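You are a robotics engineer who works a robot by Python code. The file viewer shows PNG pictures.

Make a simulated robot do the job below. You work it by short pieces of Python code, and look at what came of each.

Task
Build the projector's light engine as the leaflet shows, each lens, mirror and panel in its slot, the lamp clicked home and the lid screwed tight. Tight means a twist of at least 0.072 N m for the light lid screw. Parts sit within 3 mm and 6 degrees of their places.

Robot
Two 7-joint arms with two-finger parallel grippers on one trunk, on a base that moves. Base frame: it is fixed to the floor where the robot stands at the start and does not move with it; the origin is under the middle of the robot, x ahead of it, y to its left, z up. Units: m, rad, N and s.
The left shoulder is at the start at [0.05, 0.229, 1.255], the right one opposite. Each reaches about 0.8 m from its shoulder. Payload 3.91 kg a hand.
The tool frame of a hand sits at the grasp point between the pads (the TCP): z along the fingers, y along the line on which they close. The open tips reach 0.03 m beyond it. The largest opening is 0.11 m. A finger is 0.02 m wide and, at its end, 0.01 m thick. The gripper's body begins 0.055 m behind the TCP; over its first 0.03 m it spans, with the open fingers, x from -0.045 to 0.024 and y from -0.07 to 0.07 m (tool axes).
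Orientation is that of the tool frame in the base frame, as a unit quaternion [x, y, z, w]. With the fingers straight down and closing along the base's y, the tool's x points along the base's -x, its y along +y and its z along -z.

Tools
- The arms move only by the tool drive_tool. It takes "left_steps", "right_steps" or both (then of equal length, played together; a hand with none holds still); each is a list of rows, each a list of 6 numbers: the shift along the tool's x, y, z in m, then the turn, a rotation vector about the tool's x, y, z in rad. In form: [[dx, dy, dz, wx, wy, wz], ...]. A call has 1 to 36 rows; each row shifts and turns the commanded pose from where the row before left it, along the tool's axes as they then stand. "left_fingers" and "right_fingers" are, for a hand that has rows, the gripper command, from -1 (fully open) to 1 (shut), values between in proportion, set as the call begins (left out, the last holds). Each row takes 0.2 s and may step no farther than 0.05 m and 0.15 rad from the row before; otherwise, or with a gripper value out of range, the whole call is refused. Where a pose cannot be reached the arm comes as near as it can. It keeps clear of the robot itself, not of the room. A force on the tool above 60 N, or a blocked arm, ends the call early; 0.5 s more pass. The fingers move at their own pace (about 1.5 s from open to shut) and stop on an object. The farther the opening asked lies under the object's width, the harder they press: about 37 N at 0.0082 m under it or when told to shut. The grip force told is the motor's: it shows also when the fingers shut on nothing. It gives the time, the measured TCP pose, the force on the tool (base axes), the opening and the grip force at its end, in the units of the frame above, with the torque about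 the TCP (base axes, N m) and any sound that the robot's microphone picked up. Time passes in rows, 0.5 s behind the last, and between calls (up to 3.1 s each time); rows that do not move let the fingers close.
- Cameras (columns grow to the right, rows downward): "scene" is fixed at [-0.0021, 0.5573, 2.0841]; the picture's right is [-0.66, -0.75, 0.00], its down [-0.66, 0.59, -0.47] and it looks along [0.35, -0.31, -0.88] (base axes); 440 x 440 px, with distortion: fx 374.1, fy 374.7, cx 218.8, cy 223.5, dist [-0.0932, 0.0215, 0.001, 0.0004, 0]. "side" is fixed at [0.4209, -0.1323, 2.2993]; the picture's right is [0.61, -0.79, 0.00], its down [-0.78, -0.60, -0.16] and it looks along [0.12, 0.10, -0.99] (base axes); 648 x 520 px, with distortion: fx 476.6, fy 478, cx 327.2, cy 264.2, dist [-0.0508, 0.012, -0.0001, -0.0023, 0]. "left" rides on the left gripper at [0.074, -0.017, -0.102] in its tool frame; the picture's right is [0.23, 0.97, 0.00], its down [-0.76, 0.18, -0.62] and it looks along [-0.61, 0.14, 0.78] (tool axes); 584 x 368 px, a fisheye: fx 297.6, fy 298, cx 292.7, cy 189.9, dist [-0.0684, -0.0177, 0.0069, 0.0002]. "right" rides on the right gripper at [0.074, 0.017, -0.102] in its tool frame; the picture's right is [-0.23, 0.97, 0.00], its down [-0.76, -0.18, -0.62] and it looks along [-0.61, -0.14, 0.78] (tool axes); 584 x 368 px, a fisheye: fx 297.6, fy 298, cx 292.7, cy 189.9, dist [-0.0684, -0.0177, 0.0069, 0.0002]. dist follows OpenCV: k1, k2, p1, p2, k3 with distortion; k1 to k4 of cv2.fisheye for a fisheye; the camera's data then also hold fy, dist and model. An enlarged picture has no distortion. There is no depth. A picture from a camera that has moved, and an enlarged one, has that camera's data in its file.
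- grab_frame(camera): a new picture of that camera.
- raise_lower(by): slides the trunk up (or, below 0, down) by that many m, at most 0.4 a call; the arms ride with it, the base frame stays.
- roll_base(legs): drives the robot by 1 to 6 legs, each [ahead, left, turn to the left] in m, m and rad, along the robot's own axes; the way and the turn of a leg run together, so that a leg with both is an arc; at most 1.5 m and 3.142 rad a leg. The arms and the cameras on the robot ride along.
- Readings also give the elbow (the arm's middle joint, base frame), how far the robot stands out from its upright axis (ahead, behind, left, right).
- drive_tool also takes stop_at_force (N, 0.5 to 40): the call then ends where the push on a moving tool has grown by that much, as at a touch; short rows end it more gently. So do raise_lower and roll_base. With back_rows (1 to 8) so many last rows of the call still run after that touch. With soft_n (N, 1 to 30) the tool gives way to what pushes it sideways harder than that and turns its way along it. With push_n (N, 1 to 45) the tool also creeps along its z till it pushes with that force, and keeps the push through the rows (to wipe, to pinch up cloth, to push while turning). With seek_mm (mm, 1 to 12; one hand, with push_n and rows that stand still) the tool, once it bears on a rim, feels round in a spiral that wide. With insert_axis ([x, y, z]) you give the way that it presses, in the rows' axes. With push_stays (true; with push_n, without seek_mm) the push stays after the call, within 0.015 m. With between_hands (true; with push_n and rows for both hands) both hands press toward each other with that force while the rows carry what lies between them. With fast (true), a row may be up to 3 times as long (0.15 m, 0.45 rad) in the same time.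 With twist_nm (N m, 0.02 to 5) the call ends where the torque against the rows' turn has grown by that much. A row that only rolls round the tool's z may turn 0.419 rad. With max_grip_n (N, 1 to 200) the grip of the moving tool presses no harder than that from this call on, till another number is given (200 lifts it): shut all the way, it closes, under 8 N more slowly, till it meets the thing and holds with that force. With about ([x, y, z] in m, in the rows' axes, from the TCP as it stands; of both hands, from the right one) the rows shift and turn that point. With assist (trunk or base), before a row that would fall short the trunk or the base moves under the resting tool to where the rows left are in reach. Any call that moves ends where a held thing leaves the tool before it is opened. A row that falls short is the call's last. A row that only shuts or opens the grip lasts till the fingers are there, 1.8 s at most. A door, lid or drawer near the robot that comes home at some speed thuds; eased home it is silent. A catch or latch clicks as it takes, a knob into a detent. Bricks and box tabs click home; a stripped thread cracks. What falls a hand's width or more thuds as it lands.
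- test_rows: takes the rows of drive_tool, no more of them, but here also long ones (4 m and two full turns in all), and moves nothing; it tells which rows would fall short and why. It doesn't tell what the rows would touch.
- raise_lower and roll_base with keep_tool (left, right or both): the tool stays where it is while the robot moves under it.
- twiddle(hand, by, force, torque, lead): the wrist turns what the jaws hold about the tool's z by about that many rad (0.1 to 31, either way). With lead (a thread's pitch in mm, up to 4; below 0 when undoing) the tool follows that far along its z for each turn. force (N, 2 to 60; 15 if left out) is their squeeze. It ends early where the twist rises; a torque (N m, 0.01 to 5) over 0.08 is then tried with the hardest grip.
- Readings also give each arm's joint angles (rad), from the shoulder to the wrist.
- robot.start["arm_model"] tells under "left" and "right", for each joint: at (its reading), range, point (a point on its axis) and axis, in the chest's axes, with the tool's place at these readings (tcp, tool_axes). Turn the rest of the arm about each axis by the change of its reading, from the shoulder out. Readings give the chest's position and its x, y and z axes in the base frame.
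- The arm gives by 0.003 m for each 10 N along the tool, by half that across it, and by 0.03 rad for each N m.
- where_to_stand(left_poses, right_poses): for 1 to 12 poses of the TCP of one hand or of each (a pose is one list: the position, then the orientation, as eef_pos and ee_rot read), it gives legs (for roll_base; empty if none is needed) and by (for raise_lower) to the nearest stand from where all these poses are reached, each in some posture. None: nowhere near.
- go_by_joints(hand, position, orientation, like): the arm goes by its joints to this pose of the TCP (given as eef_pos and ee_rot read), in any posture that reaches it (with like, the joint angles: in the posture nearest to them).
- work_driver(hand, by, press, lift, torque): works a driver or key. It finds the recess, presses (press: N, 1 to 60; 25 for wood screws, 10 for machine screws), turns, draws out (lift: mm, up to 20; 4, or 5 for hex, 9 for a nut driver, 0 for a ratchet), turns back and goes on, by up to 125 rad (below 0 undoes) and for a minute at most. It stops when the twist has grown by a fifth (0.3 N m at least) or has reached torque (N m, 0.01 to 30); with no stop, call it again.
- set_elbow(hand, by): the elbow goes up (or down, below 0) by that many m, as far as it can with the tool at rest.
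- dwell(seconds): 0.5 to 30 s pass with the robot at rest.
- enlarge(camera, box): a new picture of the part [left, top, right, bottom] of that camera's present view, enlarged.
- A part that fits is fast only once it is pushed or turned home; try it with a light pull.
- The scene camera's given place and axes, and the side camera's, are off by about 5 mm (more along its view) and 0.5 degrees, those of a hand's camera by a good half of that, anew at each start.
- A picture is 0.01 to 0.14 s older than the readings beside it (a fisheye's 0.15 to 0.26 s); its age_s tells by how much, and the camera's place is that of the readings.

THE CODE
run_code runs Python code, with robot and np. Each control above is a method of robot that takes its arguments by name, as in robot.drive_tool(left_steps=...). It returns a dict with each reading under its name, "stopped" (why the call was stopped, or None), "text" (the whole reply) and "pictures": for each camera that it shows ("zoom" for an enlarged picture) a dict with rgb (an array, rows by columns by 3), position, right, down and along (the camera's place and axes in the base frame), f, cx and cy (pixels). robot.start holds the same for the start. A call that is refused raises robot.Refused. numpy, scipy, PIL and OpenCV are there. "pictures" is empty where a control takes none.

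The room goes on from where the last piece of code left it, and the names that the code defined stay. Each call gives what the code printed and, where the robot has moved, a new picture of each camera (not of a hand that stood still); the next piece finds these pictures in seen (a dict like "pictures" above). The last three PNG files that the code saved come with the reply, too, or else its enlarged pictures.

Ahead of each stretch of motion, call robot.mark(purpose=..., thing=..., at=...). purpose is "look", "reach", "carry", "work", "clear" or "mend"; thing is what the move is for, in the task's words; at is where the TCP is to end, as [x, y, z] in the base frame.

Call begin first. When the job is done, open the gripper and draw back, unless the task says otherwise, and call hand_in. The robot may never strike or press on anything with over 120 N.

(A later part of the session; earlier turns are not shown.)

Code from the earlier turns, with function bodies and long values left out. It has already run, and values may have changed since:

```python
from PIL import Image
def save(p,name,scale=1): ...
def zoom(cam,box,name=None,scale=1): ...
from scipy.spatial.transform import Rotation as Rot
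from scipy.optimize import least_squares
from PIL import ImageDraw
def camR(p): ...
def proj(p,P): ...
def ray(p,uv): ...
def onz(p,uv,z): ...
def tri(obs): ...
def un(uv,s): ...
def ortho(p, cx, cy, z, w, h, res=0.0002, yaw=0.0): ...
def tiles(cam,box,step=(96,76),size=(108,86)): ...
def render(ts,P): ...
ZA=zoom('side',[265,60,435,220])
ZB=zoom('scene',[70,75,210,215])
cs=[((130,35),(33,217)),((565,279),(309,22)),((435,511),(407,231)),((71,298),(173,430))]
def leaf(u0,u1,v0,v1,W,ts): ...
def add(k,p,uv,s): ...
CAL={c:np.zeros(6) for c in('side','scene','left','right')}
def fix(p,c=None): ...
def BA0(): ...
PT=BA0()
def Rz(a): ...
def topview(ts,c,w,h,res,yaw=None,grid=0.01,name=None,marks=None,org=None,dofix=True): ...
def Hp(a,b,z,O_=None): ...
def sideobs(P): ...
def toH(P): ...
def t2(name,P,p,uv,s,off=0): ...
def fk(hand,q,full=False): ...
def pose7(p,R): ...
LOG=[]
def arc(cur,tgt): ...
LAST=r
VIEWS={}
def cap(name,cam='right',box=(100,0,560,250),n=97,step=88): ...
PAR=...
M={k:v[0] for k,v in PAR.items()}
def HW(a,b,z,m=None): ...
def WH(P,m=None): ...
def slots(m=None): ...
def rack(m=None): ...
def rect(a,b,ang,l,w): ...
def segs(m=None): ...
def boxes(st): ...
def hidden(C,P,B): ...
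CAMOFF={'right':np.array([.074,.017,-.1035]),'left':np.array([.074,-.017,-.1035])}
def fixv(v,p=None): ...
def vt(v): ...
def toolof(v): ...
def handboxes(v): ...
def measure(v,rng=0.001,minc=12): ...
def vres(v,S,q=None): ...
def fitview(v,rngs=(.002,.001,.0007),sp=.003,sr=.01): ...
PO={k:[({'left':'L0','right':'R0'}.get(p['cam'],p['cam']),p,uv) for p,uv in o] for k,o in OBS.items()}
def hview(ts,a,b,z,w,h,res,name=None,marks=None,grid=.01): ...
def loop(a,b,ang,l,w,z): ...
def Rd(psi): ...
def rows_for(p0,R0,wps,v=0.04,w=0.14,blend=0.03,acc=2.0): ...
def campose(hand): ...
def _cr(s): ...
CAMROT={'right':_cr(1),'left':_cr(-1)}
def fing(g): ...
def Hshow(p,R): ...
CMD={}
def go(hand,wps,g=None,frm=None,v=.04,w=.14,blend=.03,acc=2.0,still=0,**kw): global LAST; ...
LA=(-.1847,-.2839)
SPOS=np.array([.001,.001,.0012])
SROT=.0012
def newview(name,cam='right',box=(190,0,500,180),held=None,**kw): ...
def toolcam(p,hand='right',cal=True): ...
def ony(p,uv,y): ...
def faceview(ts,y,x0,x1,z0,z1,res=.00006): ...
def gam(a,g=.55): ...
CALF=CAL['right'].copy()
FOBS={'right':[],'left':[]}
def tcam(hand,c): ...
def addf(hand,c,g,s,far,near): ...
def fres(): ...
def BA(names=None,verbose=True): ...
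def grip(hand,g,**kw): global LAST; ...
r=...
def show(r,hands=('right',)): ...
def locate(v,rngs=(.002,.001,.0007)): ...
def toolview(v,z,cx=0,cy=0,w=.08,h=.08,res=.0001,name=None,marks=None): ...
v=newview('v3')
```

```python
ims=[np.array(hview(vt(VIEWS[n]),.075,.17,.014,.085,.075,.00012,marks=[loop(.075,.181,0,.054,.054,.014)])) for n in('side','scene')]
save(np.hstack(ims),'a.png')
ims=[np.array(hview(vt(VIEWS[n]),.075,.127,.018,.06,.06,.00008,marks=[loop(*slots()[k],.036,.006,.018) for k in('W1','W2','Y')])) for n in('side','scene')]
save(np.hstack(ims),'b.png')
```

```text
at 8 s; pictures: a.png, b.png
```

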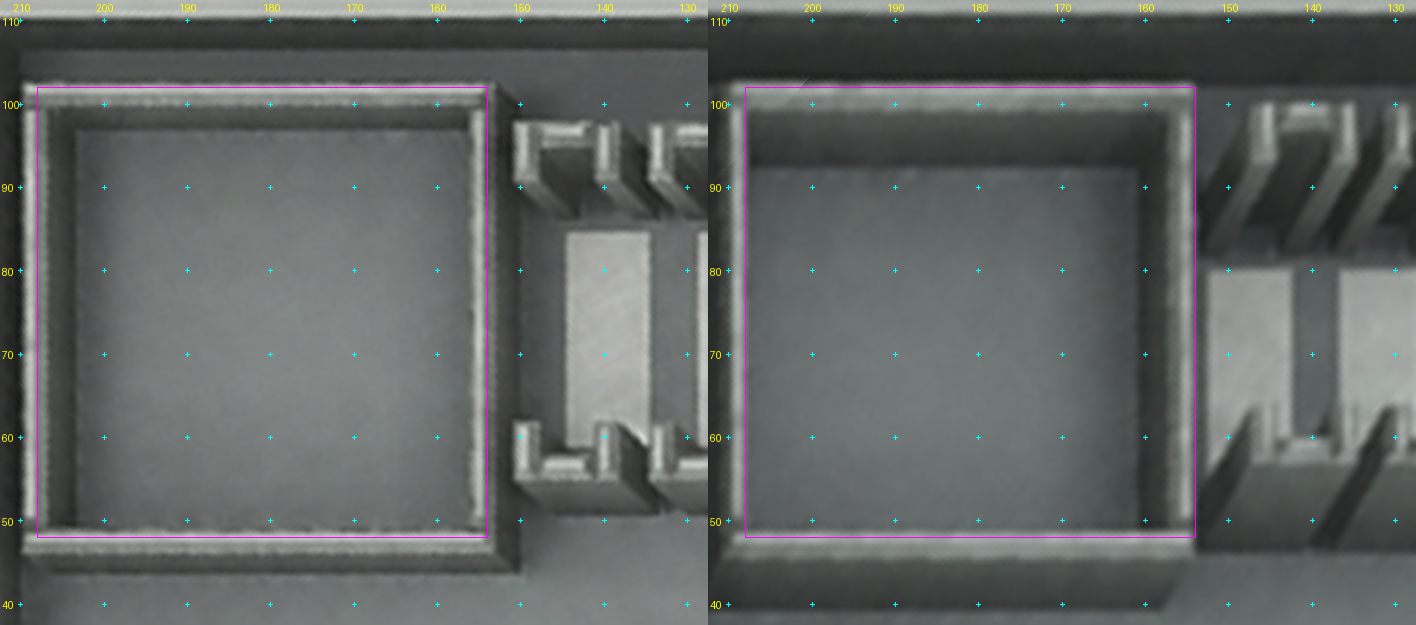

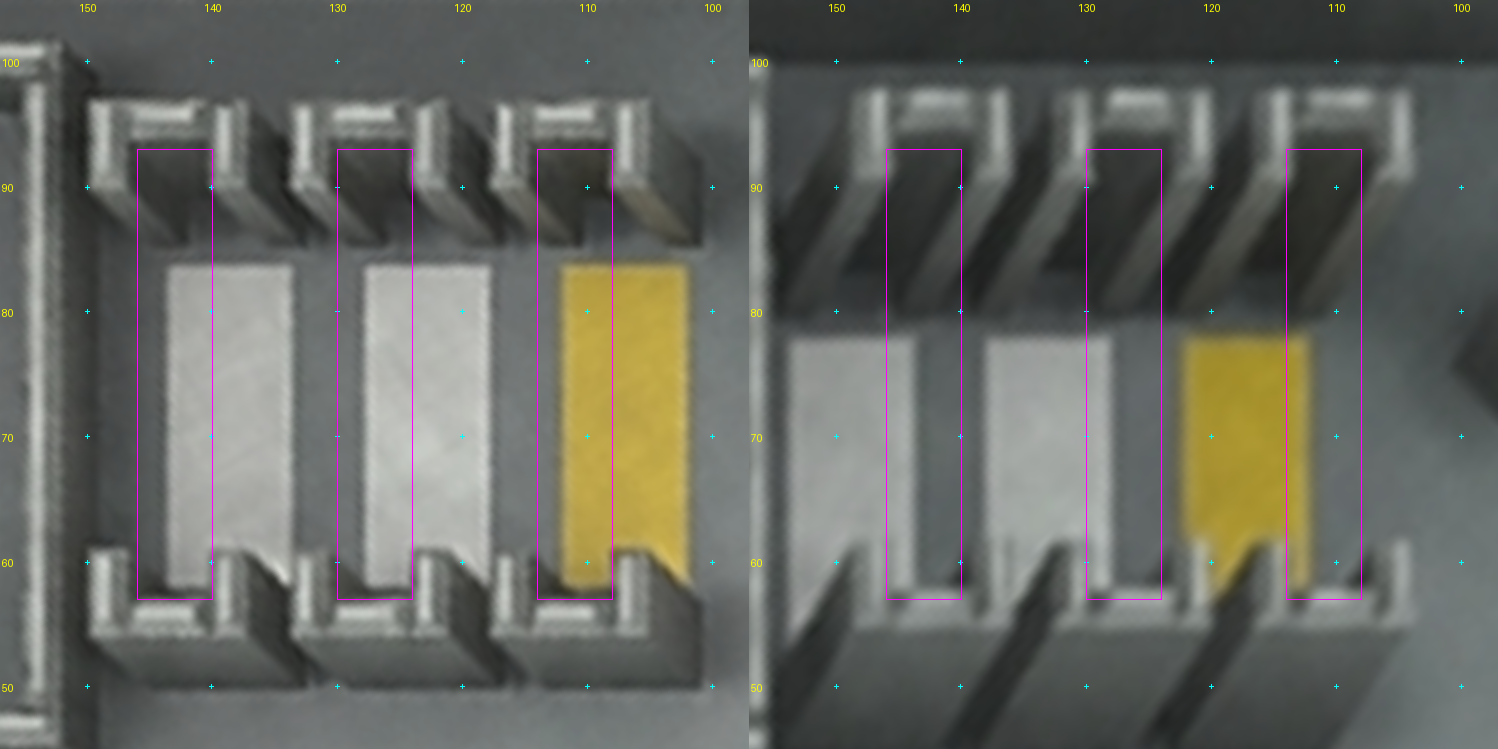

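```python
def tgt(a,b,z,psi,off=(0,0)):
    R=Rd(psi); return (HW(a,b,z)-R@np.array([off[0],off[1],0]),R)
LOFF=(-.0014,.0002); LP=(.075,.1815)
robot.mark(purpose='carry',thing='lamp',at=tgt(*LP,.073,90,LOFF)[0].tolist())
p,R=toolof(v)
wps=[(p+[0,0,.072],R),tgt(*LP,.135,90,LOFF),tgt(*LP,.096,90,LOFF)]
rows=rows_for(p,R,wps,blend=.025); print(len(rows),robot.test_rows(right_steps=rows)['text'])
r=go('right',wps,frm=(p,R),blend=.025)
v=newview('v4',box=(190,0,460,180),held=[((-.0014,0,.05),(.027,.027,.025))]); p,R=locate(v)
hview(vt(v),.075,.12,0,.12,.08,.00012,'a.png',[loop(*x,.026,.010,0) for x in slots().values()]);
```

```text
26 every row is in reach
t 13.5 stop: None right eefH [ 74.7 180.2 100.9] F [-0.3, -0.7, -1.4] T [0.01, -0.03, 0.01] gap 0.035 37.2 q [ 1.16  0.28 -1.13  1.04  1.07 -1.62 -0.56]
26 rows; aim H mm [ 75.2 180.1  96. ] psi 90.00 tilt(b,a) 0.00 -0.00 | now H mm [ 73.92 182.49  99.51] psi 89.88 tilt(b,a) 0.02 0.48
fit n 21 med 0.01 d [ 1.2 -0.2 -0.2 -0.1 -0.6  0.2] H mm [ 75.11 182.16  99.27] psi 89.90 tilt(b,a) -0.01 0.47
at 13 s; pictures: scene, right, side, a.png
```

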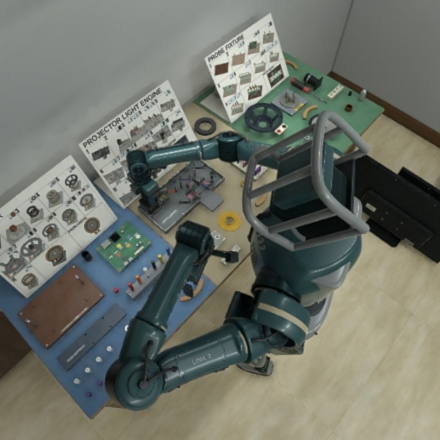

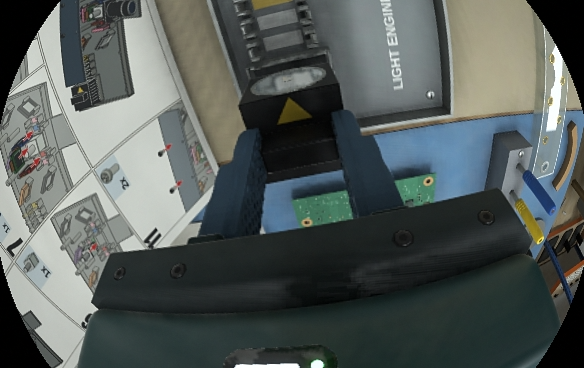

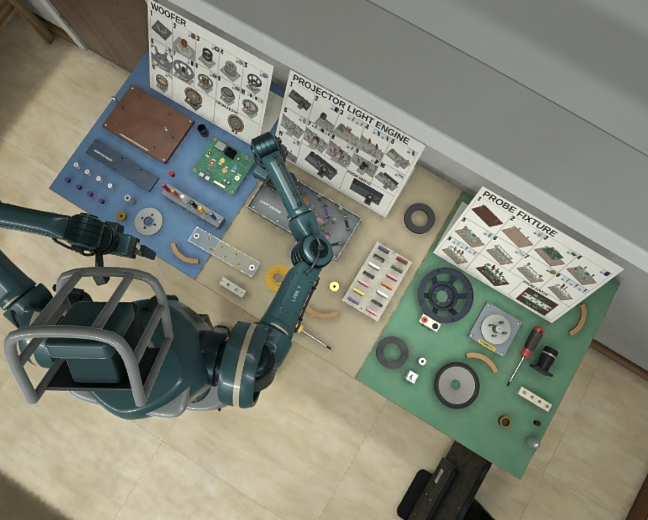

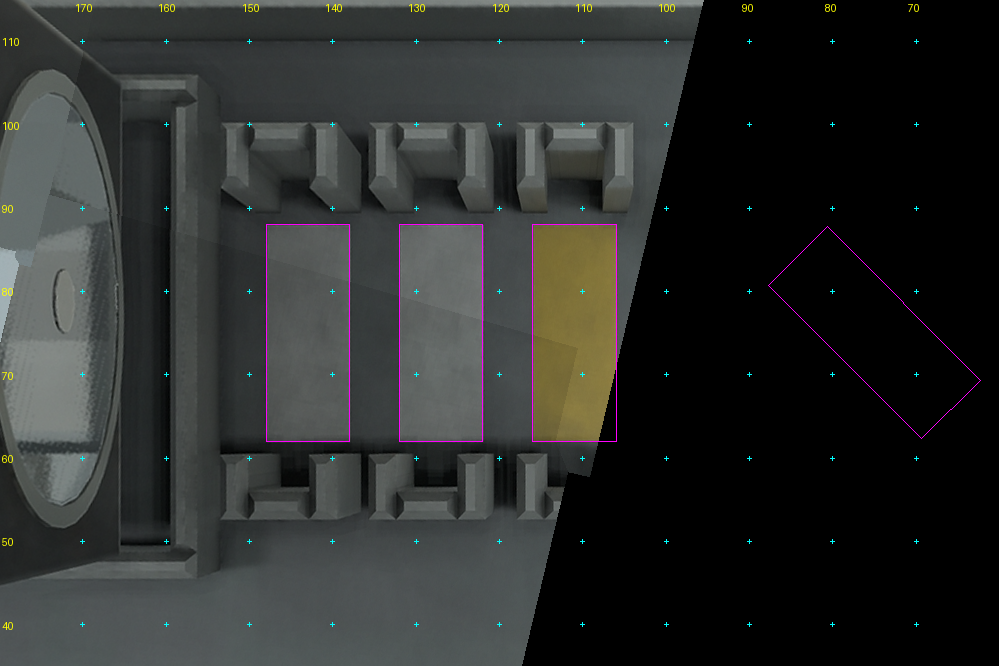

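```python
def T4(p,R): T=np.eye(4); T[:3,:3]=R; T[:3,3]=p; return T
inv=np.linalg.inv
v1=VIEWS['v1']; d=v1['d']; v1['d']=np.zeros(6); v1['chain']=T4(*toolof(v1)); v1['d']=d
VIEWS['v2']['chain']=T4(*VIEWS['v2']['cmd'])
VIEWS['v3']['chain']=VIEWS['v2']['chain']@inv(T4(*toolof(VIEWS['v2'])))@T4(*VIEWS['v3']['cmd'])
VIEWS['v4']['chain']=VIEWS['v3']['chain']@inv(T4(*toolof(VIEWS['v3'])))@T4(*VIEWS['v4']['cmd'])
BA()
def chainfit(names,pr=True):
    def f(x):
        E=T4(x[:3],Rot.from_rotvec(x[3:]).as_matrix()); E=T4(HW(0,0,0),np.eye(3))@E@T4(-HW(0,0,0),np.eye(3)); r=[]
        for n in names:
            A=T4(*toolof(VIEWS[n])); C=E@VIEWS[n]['chain']
            r.append(np.r_[(A[:3,3]-C[:3,3])@Rz(M['yaw'])/.001,Rot.from_matrix(A[:3,:3]@C[:3,:3].T).as_rotvec()@Rz(M['yaw'])/.002])
        f.E=E; return np.concatenate(r)
    s=least_squares(f,np.zeros(6),x_scale=.001); r=f(s.x).reshape(-1,6)
    if pr:
        print('E',s.x*1000)
        for n,e in zip(names,r): print(n,np.round(e[:3],2),np.round(e[3:]*2,1))
    return f.E
E=chainfit(['v1','v2','v3','v4'])
for n in['v1','v2','v3','v4']:
    vv=VIEWS[n]; pf,Rf=fk('right',vv['r']['right_joint angles']); p,R=toolof(vv); Rc=Rz(0.4675)
    print(n,p-Rc@pf,Rot.from_matrix(R@(Rc@Rf).T).as_rotvec()*1000,vv['r']['chest position'],vv['r']['chest axes'][0])
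```

```text
ox=650.11(0.43) oy=97.15(0.40) yaw=108.18(0.95) zf=860.57(0.73) sl=26.06(0.07) sw=10.01(0.03) ra=-29.78(0.12) rb=-245.10(0.08) ryaw=0.69(0.44) zs=39.91(0.18) w=35.88(0.03) zr=8.09(0.18) rl=209.99(0.09) rw=124.08(0.06) gh=18.00(3.00) hw=9.75(0.05) dl=1.11(0.12) zt=30.04(0.48) fx0=0.03(0.10)
side [ 0.74  0.63 -1.43 -3.19  0.06  4.48] [1.6  1.67 0.83 1.13 1.09 0.9 ]
scene [-4.6   3.37 -3.04  0.48 -3.16 -1.17] [1.75 1.16 0.86 0.75 1.13 0.8 ]
left [ 1.83  2.94  0.3  -1.91  1.13  0.67] [1.67 1.79 1.84 3.02 2.91 2.76]
right [-2.38  3.09  3.42 -0.27 -2.58  3.3 ] [0.13 0.34 0.53 0.71 0.78 0.61]
finger rms 0.046
v1 143 0.053 [-1.3 -1.9  0.4  1.6  1.4 -1.7] eef [ 0.5 -1.2  0.2] H mm [ -47.1  -220.78  280.87] psi 20.51 tilt(b,a) -0.05 0.11
L0 0  [ 0.1 -0.  -0.6  0.1 -0.4 -0.1] eef [0.2 0.5 1. ] H mm [-390.34   86.38  327.25] psi -6.06 tilt(b,a) -0.06 -0.10
R0 0  [ 0.5 -0.   0.5  0.3 -0.2 -0.2] eef [0.2 0.8 0. ] H mm [-381.58 -518.65  281.78] psi -6.21 tilt(b,a) -0.06 0.04
v2 134 0.042 [-0.6  1.  -0.7  2.2  0.8  2.3] eef [-1.9 -0.3  1.1] H mm [-188.56 -283.9   113.23] psi -76.05 tilt(b,a) 0.03 -0.12
v3 93 0.039 [ 0.8  0.7 -0.9 -1.4  3.   0.4] eef [ 0.5 -0.3  0. ] H mm [-183.11 -282.3    66.94] psi -76.11 tilt(b,a) -0.03 -0.10
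v4 21 0.011 [ 0.9 -0.7  0.2  0.1 -0.4 -0.4] eef [-0.1  1.6 -1.2] H mm [ 75.01 182.07  99.42] psi 89.89 tilt(b,a) -0.00 0.48
E [-1.2823 -0.4772 -0.0289 -1.1882  1.5324  0.3597]
v1 [-0.71 -1.65  0.11] [ 2.8 -0.5 -2. ]
v2 [-0.88 -1.45  1.43] [-1.  -1.2  0.4]
v3 [ 0.9   0.14 -0.8 ] [-3.7 -0.5  1.7]
v4 [ 0.69  2.96 -0.74] [ 2.   2.1 -1.1]
v1 [0.128  0.1365 1.2547] [ 2.7075  0.806  -0.7322] [0.1286, 0.1372, 1.2548] [0.8928, 0.4505, -0.0003]
v2 [0.1285 0.1376 1.2553] [-0.2718 -1.1809  2.5769] [0.1285, 0.137, 1.2548] [0.8927, 0.4507, 0.0002]
v3 [0.1288 0.1383 1.2545] [-3.1605  3.1025 -0.3962] [0.1285, 0.137, 1.2548] [0.8927, 0.4507, 0.0001]
v4 [0.1296 0.1379 1.2556] [-0.9087 -0.4379 -3.3447] [0.1299, 0.1372, 1.2563] [0.8927, 0.4507, -0.0001]
at 13 s; pictures: none, as the robot has not moved
```

```python
CH={'right':VIEWS['v4']['chain'].copy()}
def go(hand,wps,g=None,frm=None,v=.04,w=.14,blend=.03,acc=2.0,still=0,**kw):
    global LAST
    p,R=frm or CMD.get(hand) or campose(hand)
    rows=rows_for(p,R,wps,v,w,blend,acc)+[[0.]*6]*still
    args={hand+'_steps':rows}; args.update(kw)
    if g is not None: args[hand+'_fingers']=g
    r=robot.drive_tool(**args); LAST=r; show(r,(hand,))
    CMD[hand]=None if r['stopped'] else (np.array(wps[-1][0]),wps[-1][1])
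    print('   ',len(rows),'rows; aim',Hshow(*wps[-1]),'| cam',Hshow(*campose(hand)))
    return r
LOFF=(-.0011,.0002)
robot.mark(purpose='work',thing='lamp',at=tgt(*LP,.073,90,LOFF)[0].tolist())
r=go('right',[tgt(*LP,.091,90,LOFF),tgt(*LP,.063,90,LOFF)],frm=toolof(v),v=.005,blend=.002,acc=1,stop_at_force=25)
```

```text
t 15.5 stop: None right eefH [ 74.3 179.3  77.8] F [-0.3, 1.9, 22.7] T [-0.23, 0.26, -0.05] gap 0.035 36.8 q [ 1.13  0.27 -1.13  1.    1.05 -1.57 -0.58]
    heard: snap
    9 rows; aim H mm [ 75.2 180.4  63. ] psi 90.00 tilt(b,a) 0.00 -0.00 | cam H mm [ 73.48 179.11  76.3 ] psi 90.08 tilt(b,a) -0.39 0.43
at 16 s; pictures: scene, right, side
```

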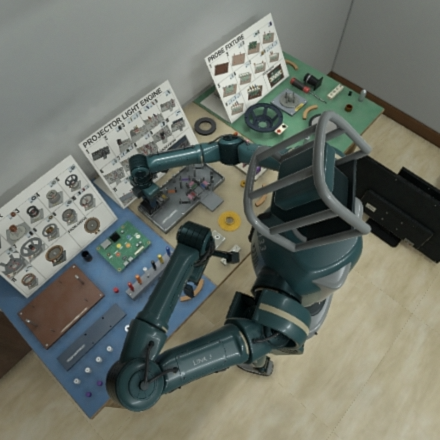

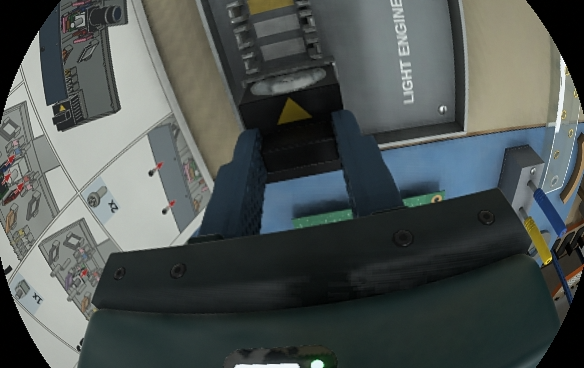

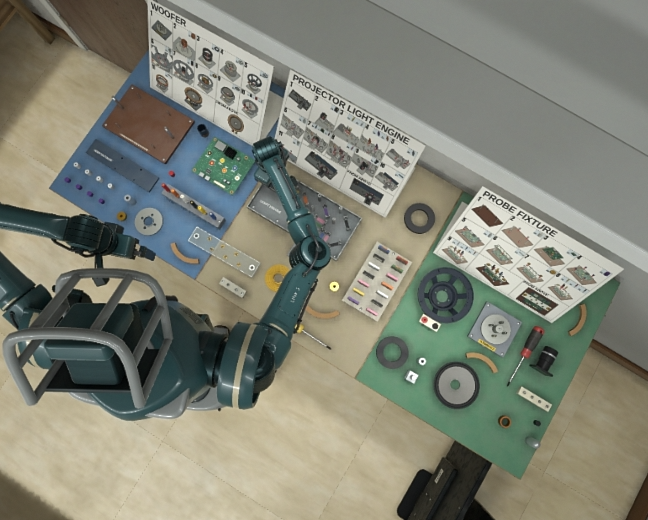

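```python
CMDZ=CMD['right']; CMD['right']=None
v=newview('v5',box=(190,0,460,180),held=[((-.0014,0,.05),(.027,.027,.025))]); p,R=locate(v)
toolview(v,.0315,.02,0,.07,.06,.00008,'a.png',[rect(-.0014,.0002,0,.05,.05)]);
z=zoom('scene',[135,185,175,225],'b.png',1.6); z['cam']='scene'
im=Image.fromarray(z['rgb']).resize((880,880),Image.LANCZOS); d=ImageDraw.Draw(im)
for zz in(.042,.044): d.line([tuple(proj(fix(z),x)*2+.5) for x in loop(*LP,0,.05,.05,zz)],fill=(255,0,255))
im.save('b.png')
```

```text
fit n 23 med 0.015 d [ 0.8  1.   1.   0.6 -0.5 -1. ] H mm [ 74.41 179.98  77.3 ] psi 90.02 tilt(b,a) -0.42 0.46
at 16 s; pictures: a.png, b.png
```

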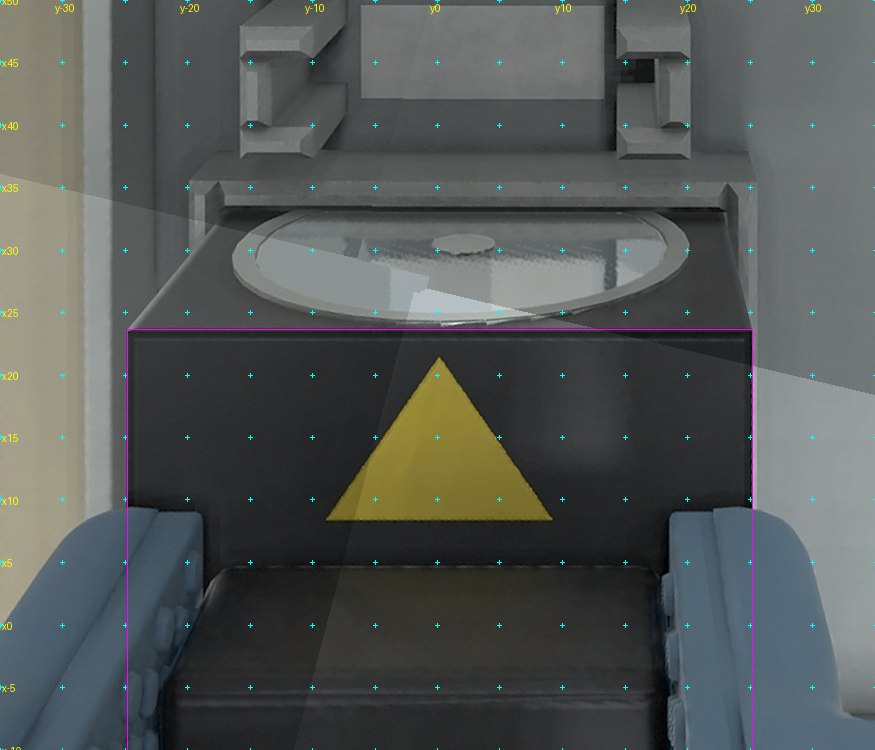

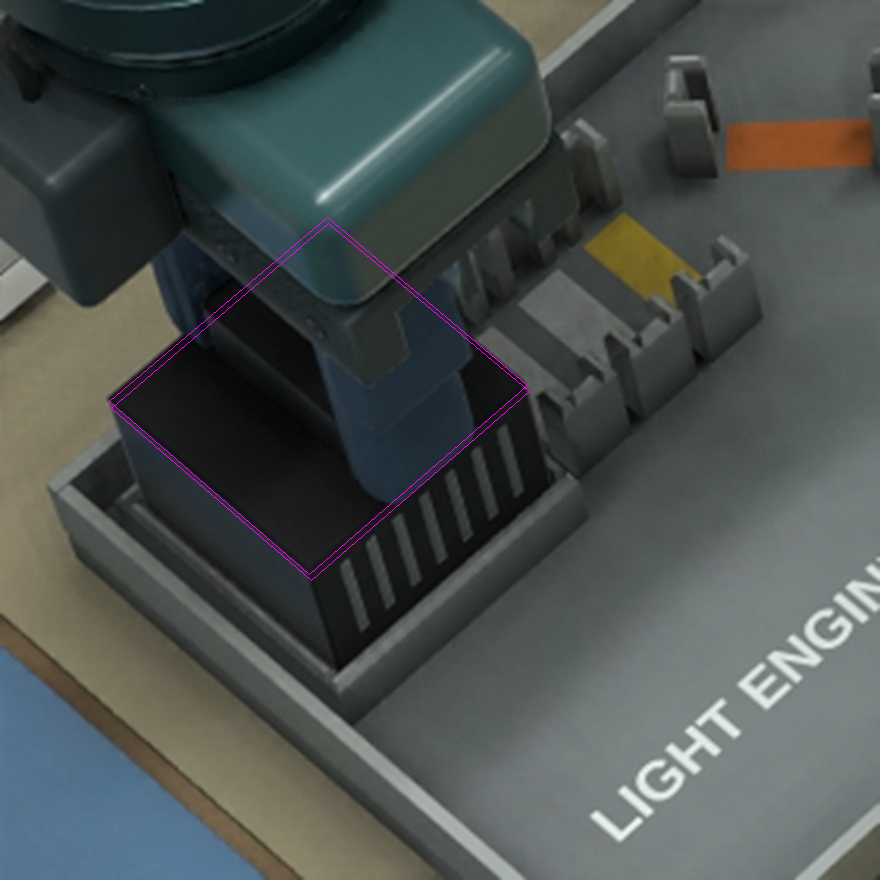

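```python
def wallview(ts,a,b,ang,l,z0,z1,res=.0001,g=.7):
    u=np.array([np.cos(np.radians(ang)),np.sin(np.radians(ang)),0])@Rz(M['yaw']).T
    S,Z=np.meshgrid(np.arange(-l/2,l/2,res),np.arange(z1,z0,-res)); P=HW(a,b,0)+S[...,None]*u+Z[...,None]*np.array([0,0,1.])
    im=Image.fromarray(gam(render(ts,P),g)); d=ImageDraw.Draw(im)
    for z in np.arange(-20,100,5):
        for s in np.arange(-150,151,5):
            x,y=(s/1000+l/2)/res,(z1-z/1000)/res; d.line([(x-2,y),(x+2,y)],fill=(0,255,255)); d.line([(x,y-2),(x,y+2)],fill=(0,255,255))
            if z==0 and s%10==0: d.text((x-6,2),str(s),fill=(255,255,0))
        d.text((2,y-5),str(z),fill=(255,255,0))
    return np.array(im)
c,s=np.cos(np.radians(103.8)),np.sin(np.radians(103.8))
A=wallview(vt(VIEWS['v2']),-.1847+.025*c,-.2837+.025*s,13.8,.06,-.015,.045)
B=wallview(vt(VIEWS['v3']),M['ra']-M['rl']/2,-.24,90,.06,-.015,.045)
save(np.hstack([A,B]),'a.png')
A=wallview(vt(VIEWS['v5']),.075,.1565,0,.06,-.005,.055); B=wallview(vt(VIEWS['v4']),.075,.1585,0,.06,.017,.077)
save(np.hstack([A[:600],B[:600]]),'b.png')
```

```text
at 16 s; pictures: a.png, b.png
```

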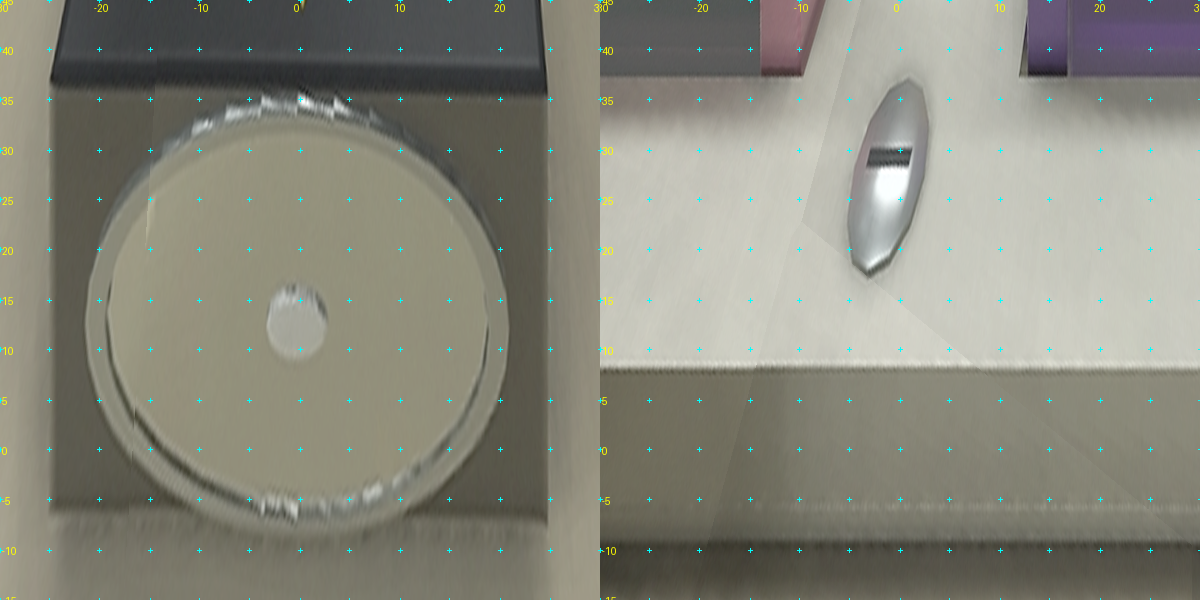

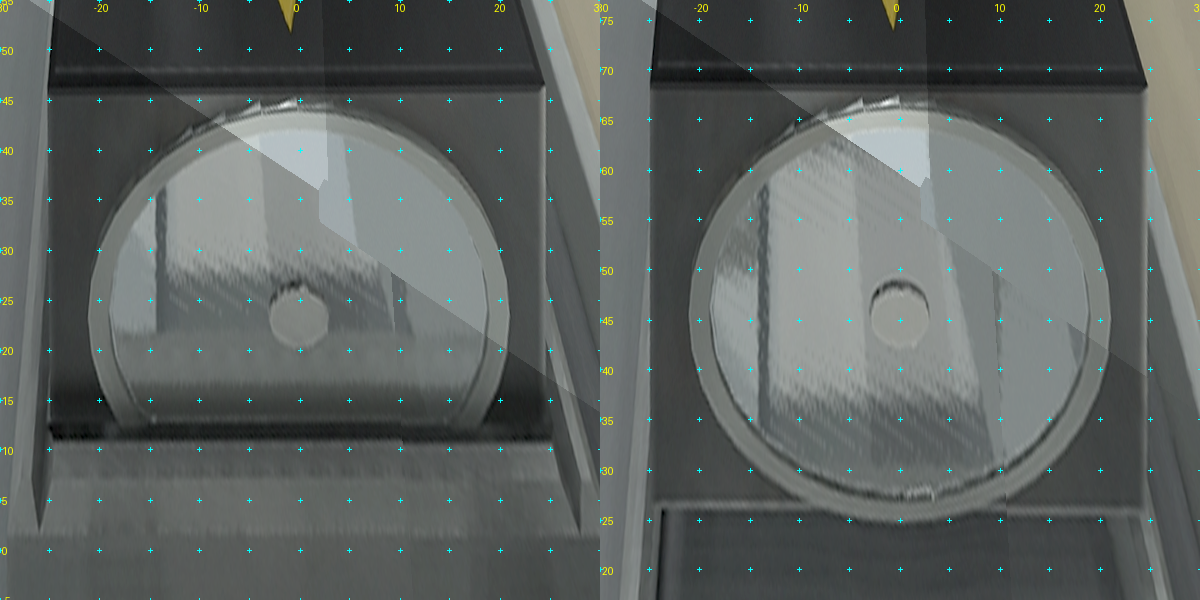

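```python
r=robot.drive_tool(right_steps=[[0.]*6]*5,push_n=38); LAST=r; show(r); print(Hshow(*campose('right')))
v=newview('v6',box=(190,0,460,90),held=[((-.0014,0,.05),(.027,.027,.025))]); p,R=locate(v)
save(wallview(vt(v),.075,.1565,0,.06,-.005,.055),'a.png')
```

```text
t 16.7 stop: None right eefH [ 74.3 179.6  77.5] F [-0.6, -2.1, 36.6] T [-0.26, 0.29, 0.01] gap 0.035 37.7 q [ 1.13  0.26 -1.13  0.99  1.05 -1.57 -0.59]
H mm [ 74.06 180.42  76.85] psi 90.15 tilt(b,a) -0.47 0.45
fit n 23 med 0.013 d [ 0.5  0.1  0.1  0.1 -0.4 -1. ] H mm [ 74.55 180.48  76.93] psi 90.10 tilt(b,a) -0.49 0.45
at 17 s; pictures: scene, side, a.png
```

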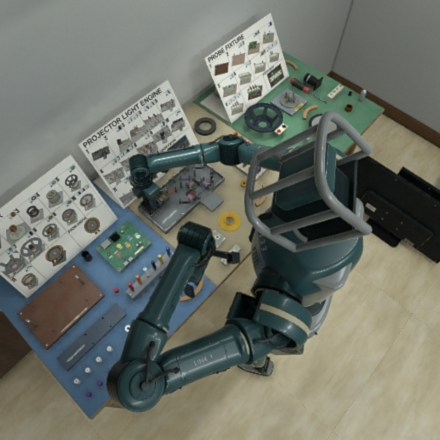

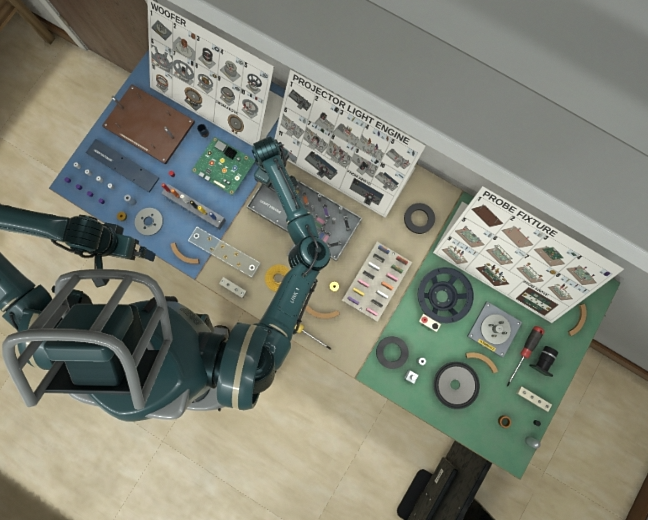

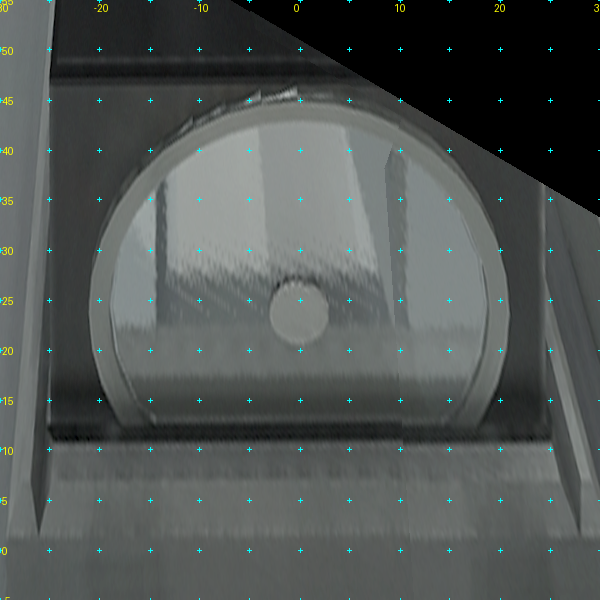

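```python
v7=newview('lf',box=(10,0,190,270)); v7['d']=v['d'].copy(); del VIEWS['lf']
ts=vt(v7)
sdv=vt(VIEWS['side'])
ZAf=fix({**ZA,'cam':'side'}); ZBf=fix({**ZB,'cam':'scene'})
LC=np.array([tri([(ZAf,a),(ZBf,b)])[0] for a,b in cs]); print(LC)
def leaf2(u0,u1,v0,v1,W,ts):
    q=LC; w=np.linalg.norm(q[2]-q[3]); h=np.linalg.norm(q[3]-q[0]); H=int(W*(v1-v0)*h/((u1-u0)*w))
    u,vv=np.meshgrid(np.linspace(u0,u1,W),np.linspace(v0,v1,H))
    return render(ts,q[3]+u[...,None]*(q[2]-q[3])+(1-vv[...,None])*(q[0]-q[3]))
save(gam(leaf2(.22,.62,.66,.98,1400,ts),.6),'a.png'); save(leaf2(0,.62,.1,.68,1400,ts),'b.png')
```

```text
[[ 0.9237  0.3775  1.1219]
 [ 0.9717 -0.0352  1.1161]
 [ 0.8263 -0.0511  0.8445]
 [ 0.784   0.3718  0.8338]]
at 17 s; pictures: a.png, b.png
```

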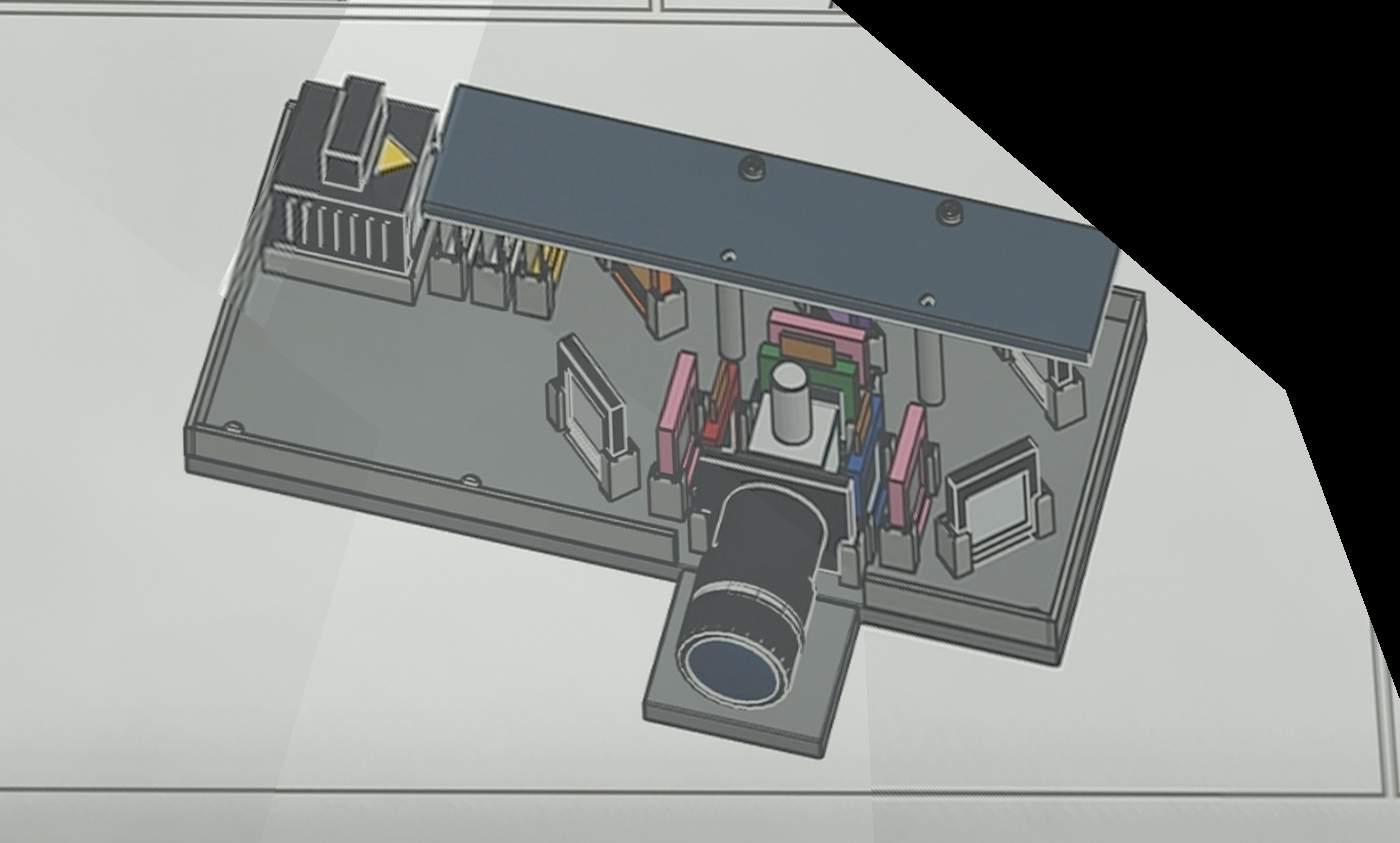

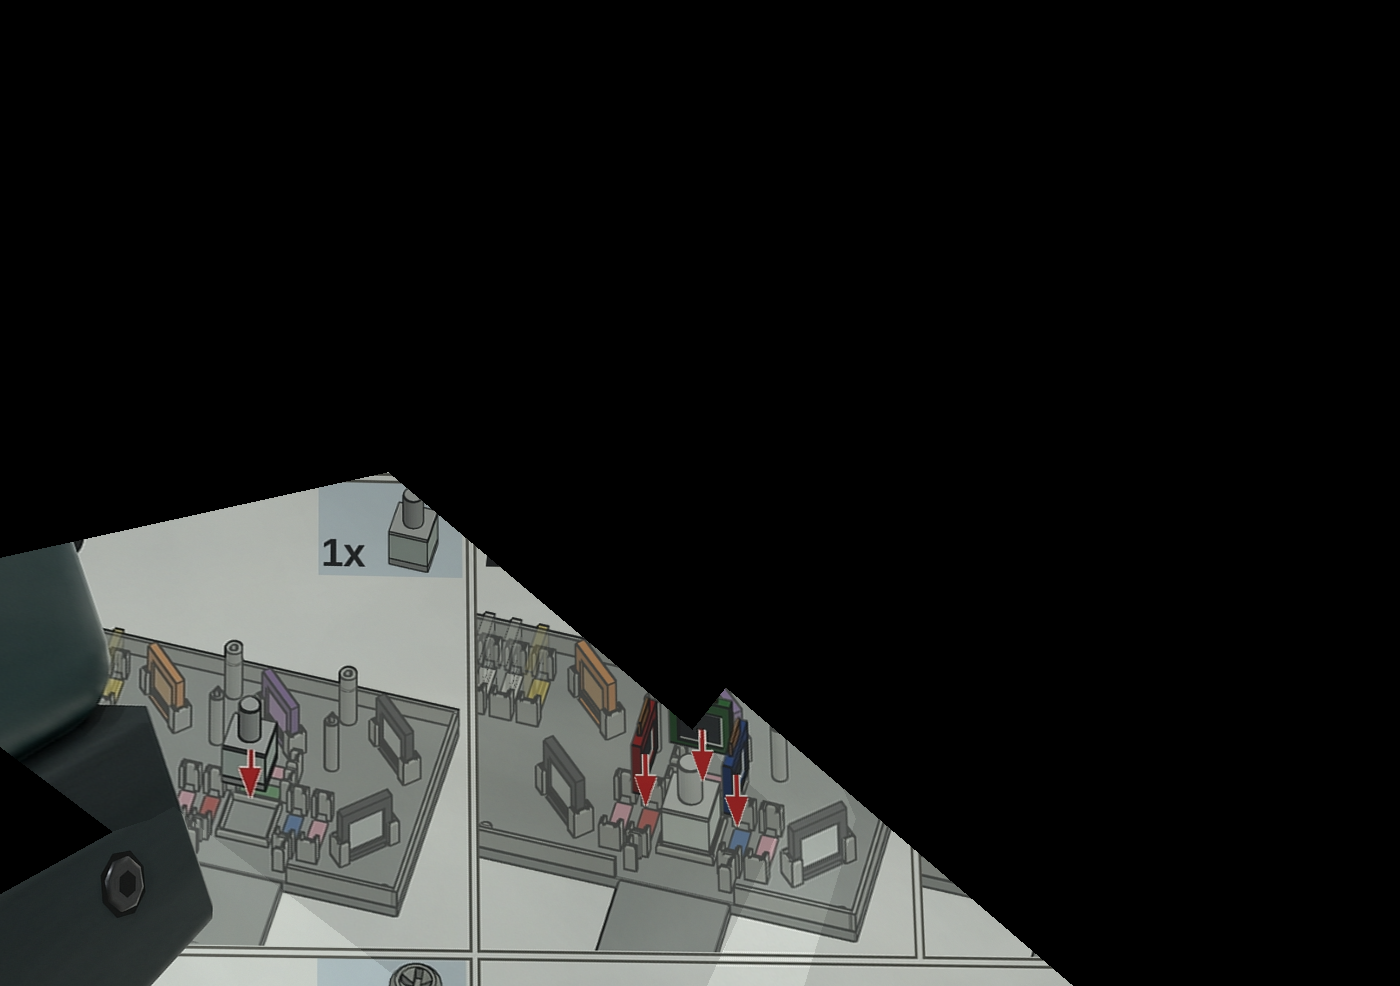

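```python
for k in PT: print(k,np.round(WH(PT[k])*1000,1),end='; ')
LF=leaf2(.22,.62,.66,.98,4200,ts)
def crop(a,x0,y0,x1,y1,step=30):
    im=Image.fromarray(gam(a[y0*3:y1*3,x0*3:x1*3],.6)); d=ImageDraw.Draw(im)
    for x in range((x0//20+1)*20,x1,20):
        d.text(((x-x0)*3-8,2),str(x),fill=(255,0,0))
        for y in range((y0//20+1)*20,y1,20):
            u,w=(x-x0)*3,(y-y0)*3; d.line([(u-2,w),(u+2,w)],fill=(255,0,0)); d.line([(u,w-2),(u,w+2)],fill=(255,0,0)); d.text((2,w-5),str(y),fill=(255,0,0))
    return np.array(im)
save(crop(LF,240,60,600,340),'a.png'); save(crop(LF,620,140,1000,420),'b.png')
```

```text
scrL [-27.2 202.9   0.1]; scrM [-27.3 114.9   0.3]; boss1 [97.9 37.1 47.4]; boss2 [ 98.3 -38.   47.3]; pin1 [57.8 36.9 54. ]; pin2 [ 58.  -37.9  54.6]; tab [-101.9   32.1   -3.2]; rackscr [-128.1 -245.1    9. ]; rackc [-135.  -183.8    8.6]; rackc2 [  75.  -183.5    7.3]; purp top [-117.2 -195.2   38.9]; yel [ -87.  -195.7   38.3]; wallc [112.6 216.5  13.7]; hs1 [-273.    84.7    5.6]; hs2 [-273.2  154.5    7.2]; ph1 [-273.1  104.4   15.8]; ph2 [-273.2  134.3   15.6]; wring [-192.1  102.3    5.7]; tip [-275.6 -229.8   -6. ]; tab2 [-102.  -32.   -4.]; brass [-111.  -141.8    4.1]; pknob [-222.1 -473.    58.6]; wsp [-168.1 -475.1   36. ];
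at 17 s; pictures: a.png, b.png
```

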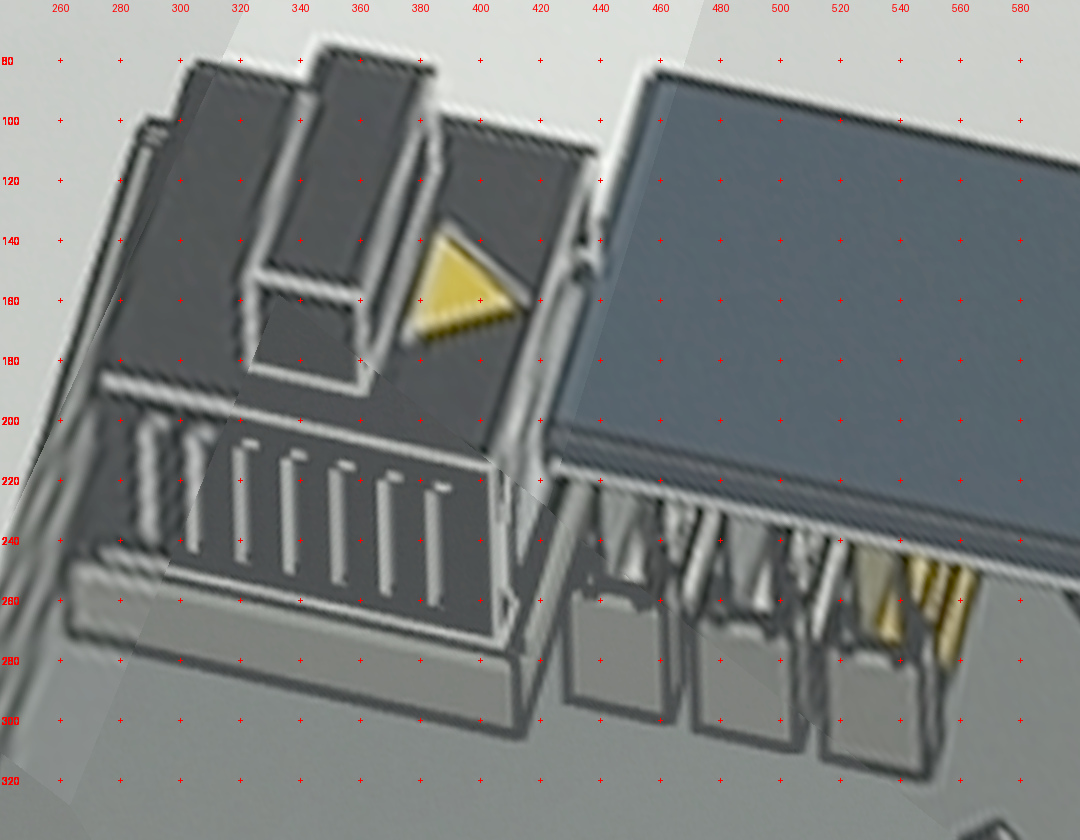

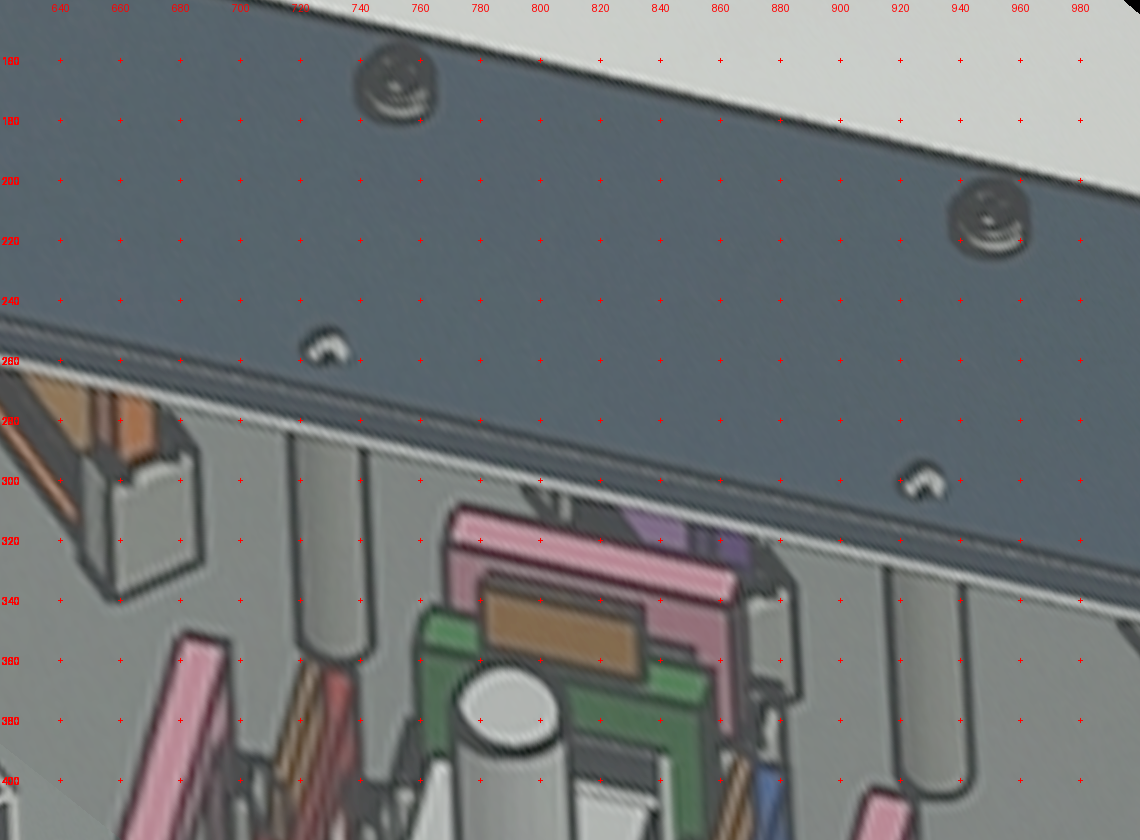

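```python
r=robot.dwell(seconds=0.5); LAST=r; show(r); print(r['chest position'])
```

```text
t 17.2 stop: None right eefH [ 74.3 179.6  77.5] F [-0.7, -1.4, 37.0] T [-0.25, 0.28, 0.02] gap 0.035 37.1 q [ 1.13  0.26 -1.13  0.99  1.05 -1.57 -0.59]
[0.125, 0.1365, 1.2559]
at 17 s; pictures: scene, side
```

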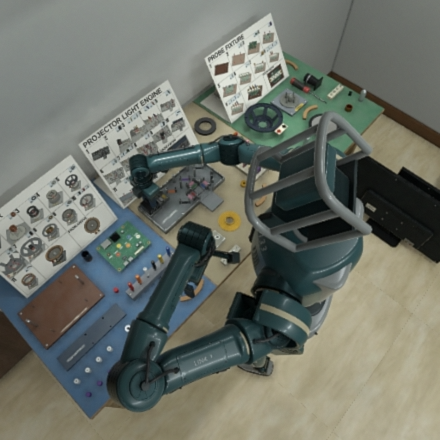

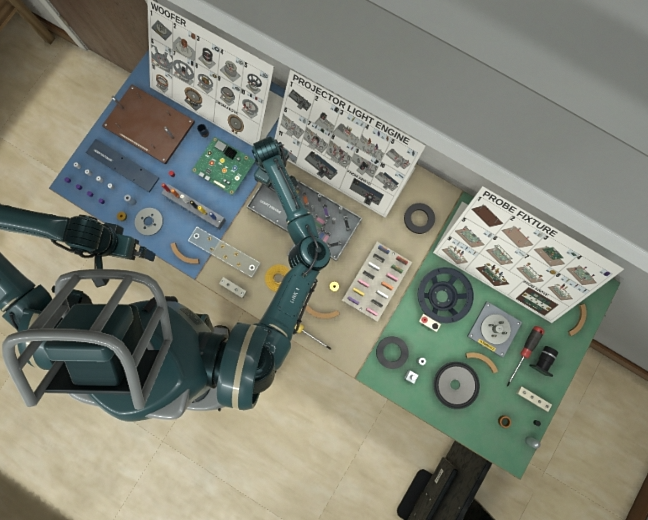

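```python
def rel(hand,rows,g=None,**kw):
    global LAST
    a={hand+'_steps':[[float(x) for x in r] for r in rows]}; a.update(kw)
    if g is not None: a[hand+'_fingers']=g
    r=robot.drive_tool(**a); LAST=r; show(r,(hand,)); return r
r=rel('right',[[0,0,-.006,0,0,0]]*3)
F=r['right_force'][2]; k=.018/(37-F); dz=min(.012,(F+5.5)*k); print(k,dz)
if F>-3: r=rel('right',[[0,0,-dz/2,0,0,0]]*2)
print(Hshow(*campose('right')))
```

```text
t 18.2 stop: None right eefH [ 74.3 179.5  77.5] F [3.5, 4.4, 5.4] T [0.07, -0.07, -0.01] gap 0.035 36.5 q [ 1.12  0.28 -1.13  1.02  1.04 -1.58 -0.57]
0.0005696202531645569 0.00620886075949367
t 18.8 stop: None right eefH [ 74.3 179.1  77.7] F [3.3, 7.0, -3.3] T [0.39, -0.15, -0.04] gap 0.035 37.1 q [ 1.12  0.28 -1.13  1.03  1.04 -1.58 -0.57]
H mm [ 75.19 179.29  76.78] psi 90.16 tilt(b,a) -0.54 0.83
at 19 s; pictures: scene, left, side
```

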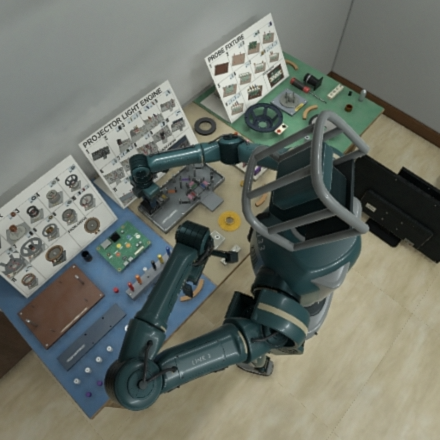

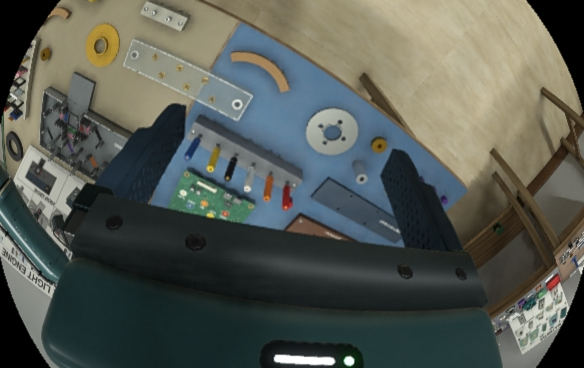

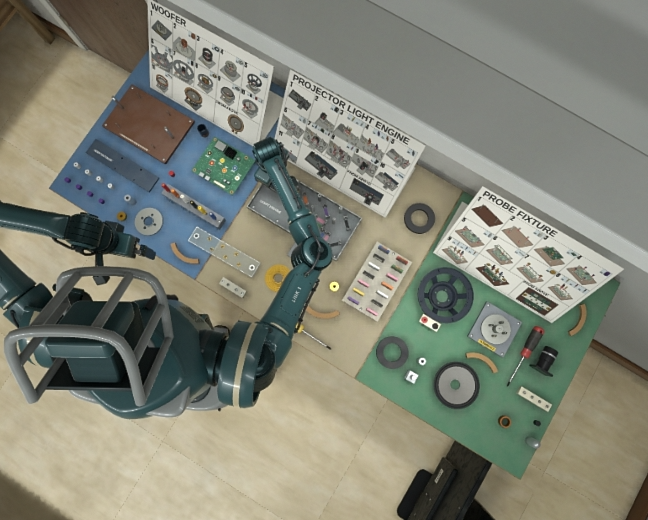

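```python
r=rel('right',[[-.0007,-.0004,-.0028,0,0,0]]*2)
print(Hshow(*campose('right')))
```

```text
t 19.5 stop: None right eefH [ 73.9 178.5  78.6] F [3.3, 6.4, -10.8] T [0.46, -0.23, -0.02] gap 0.035 37.1 q [ 1.12  0.28 -1.12  1.03  1.04 -1.58 -0.56]
H mm [ 74.67 179.71  78.57] psi 89.97 tilt(b,a) -0.48 0.83
at 20 s; pictures: scene, side
```

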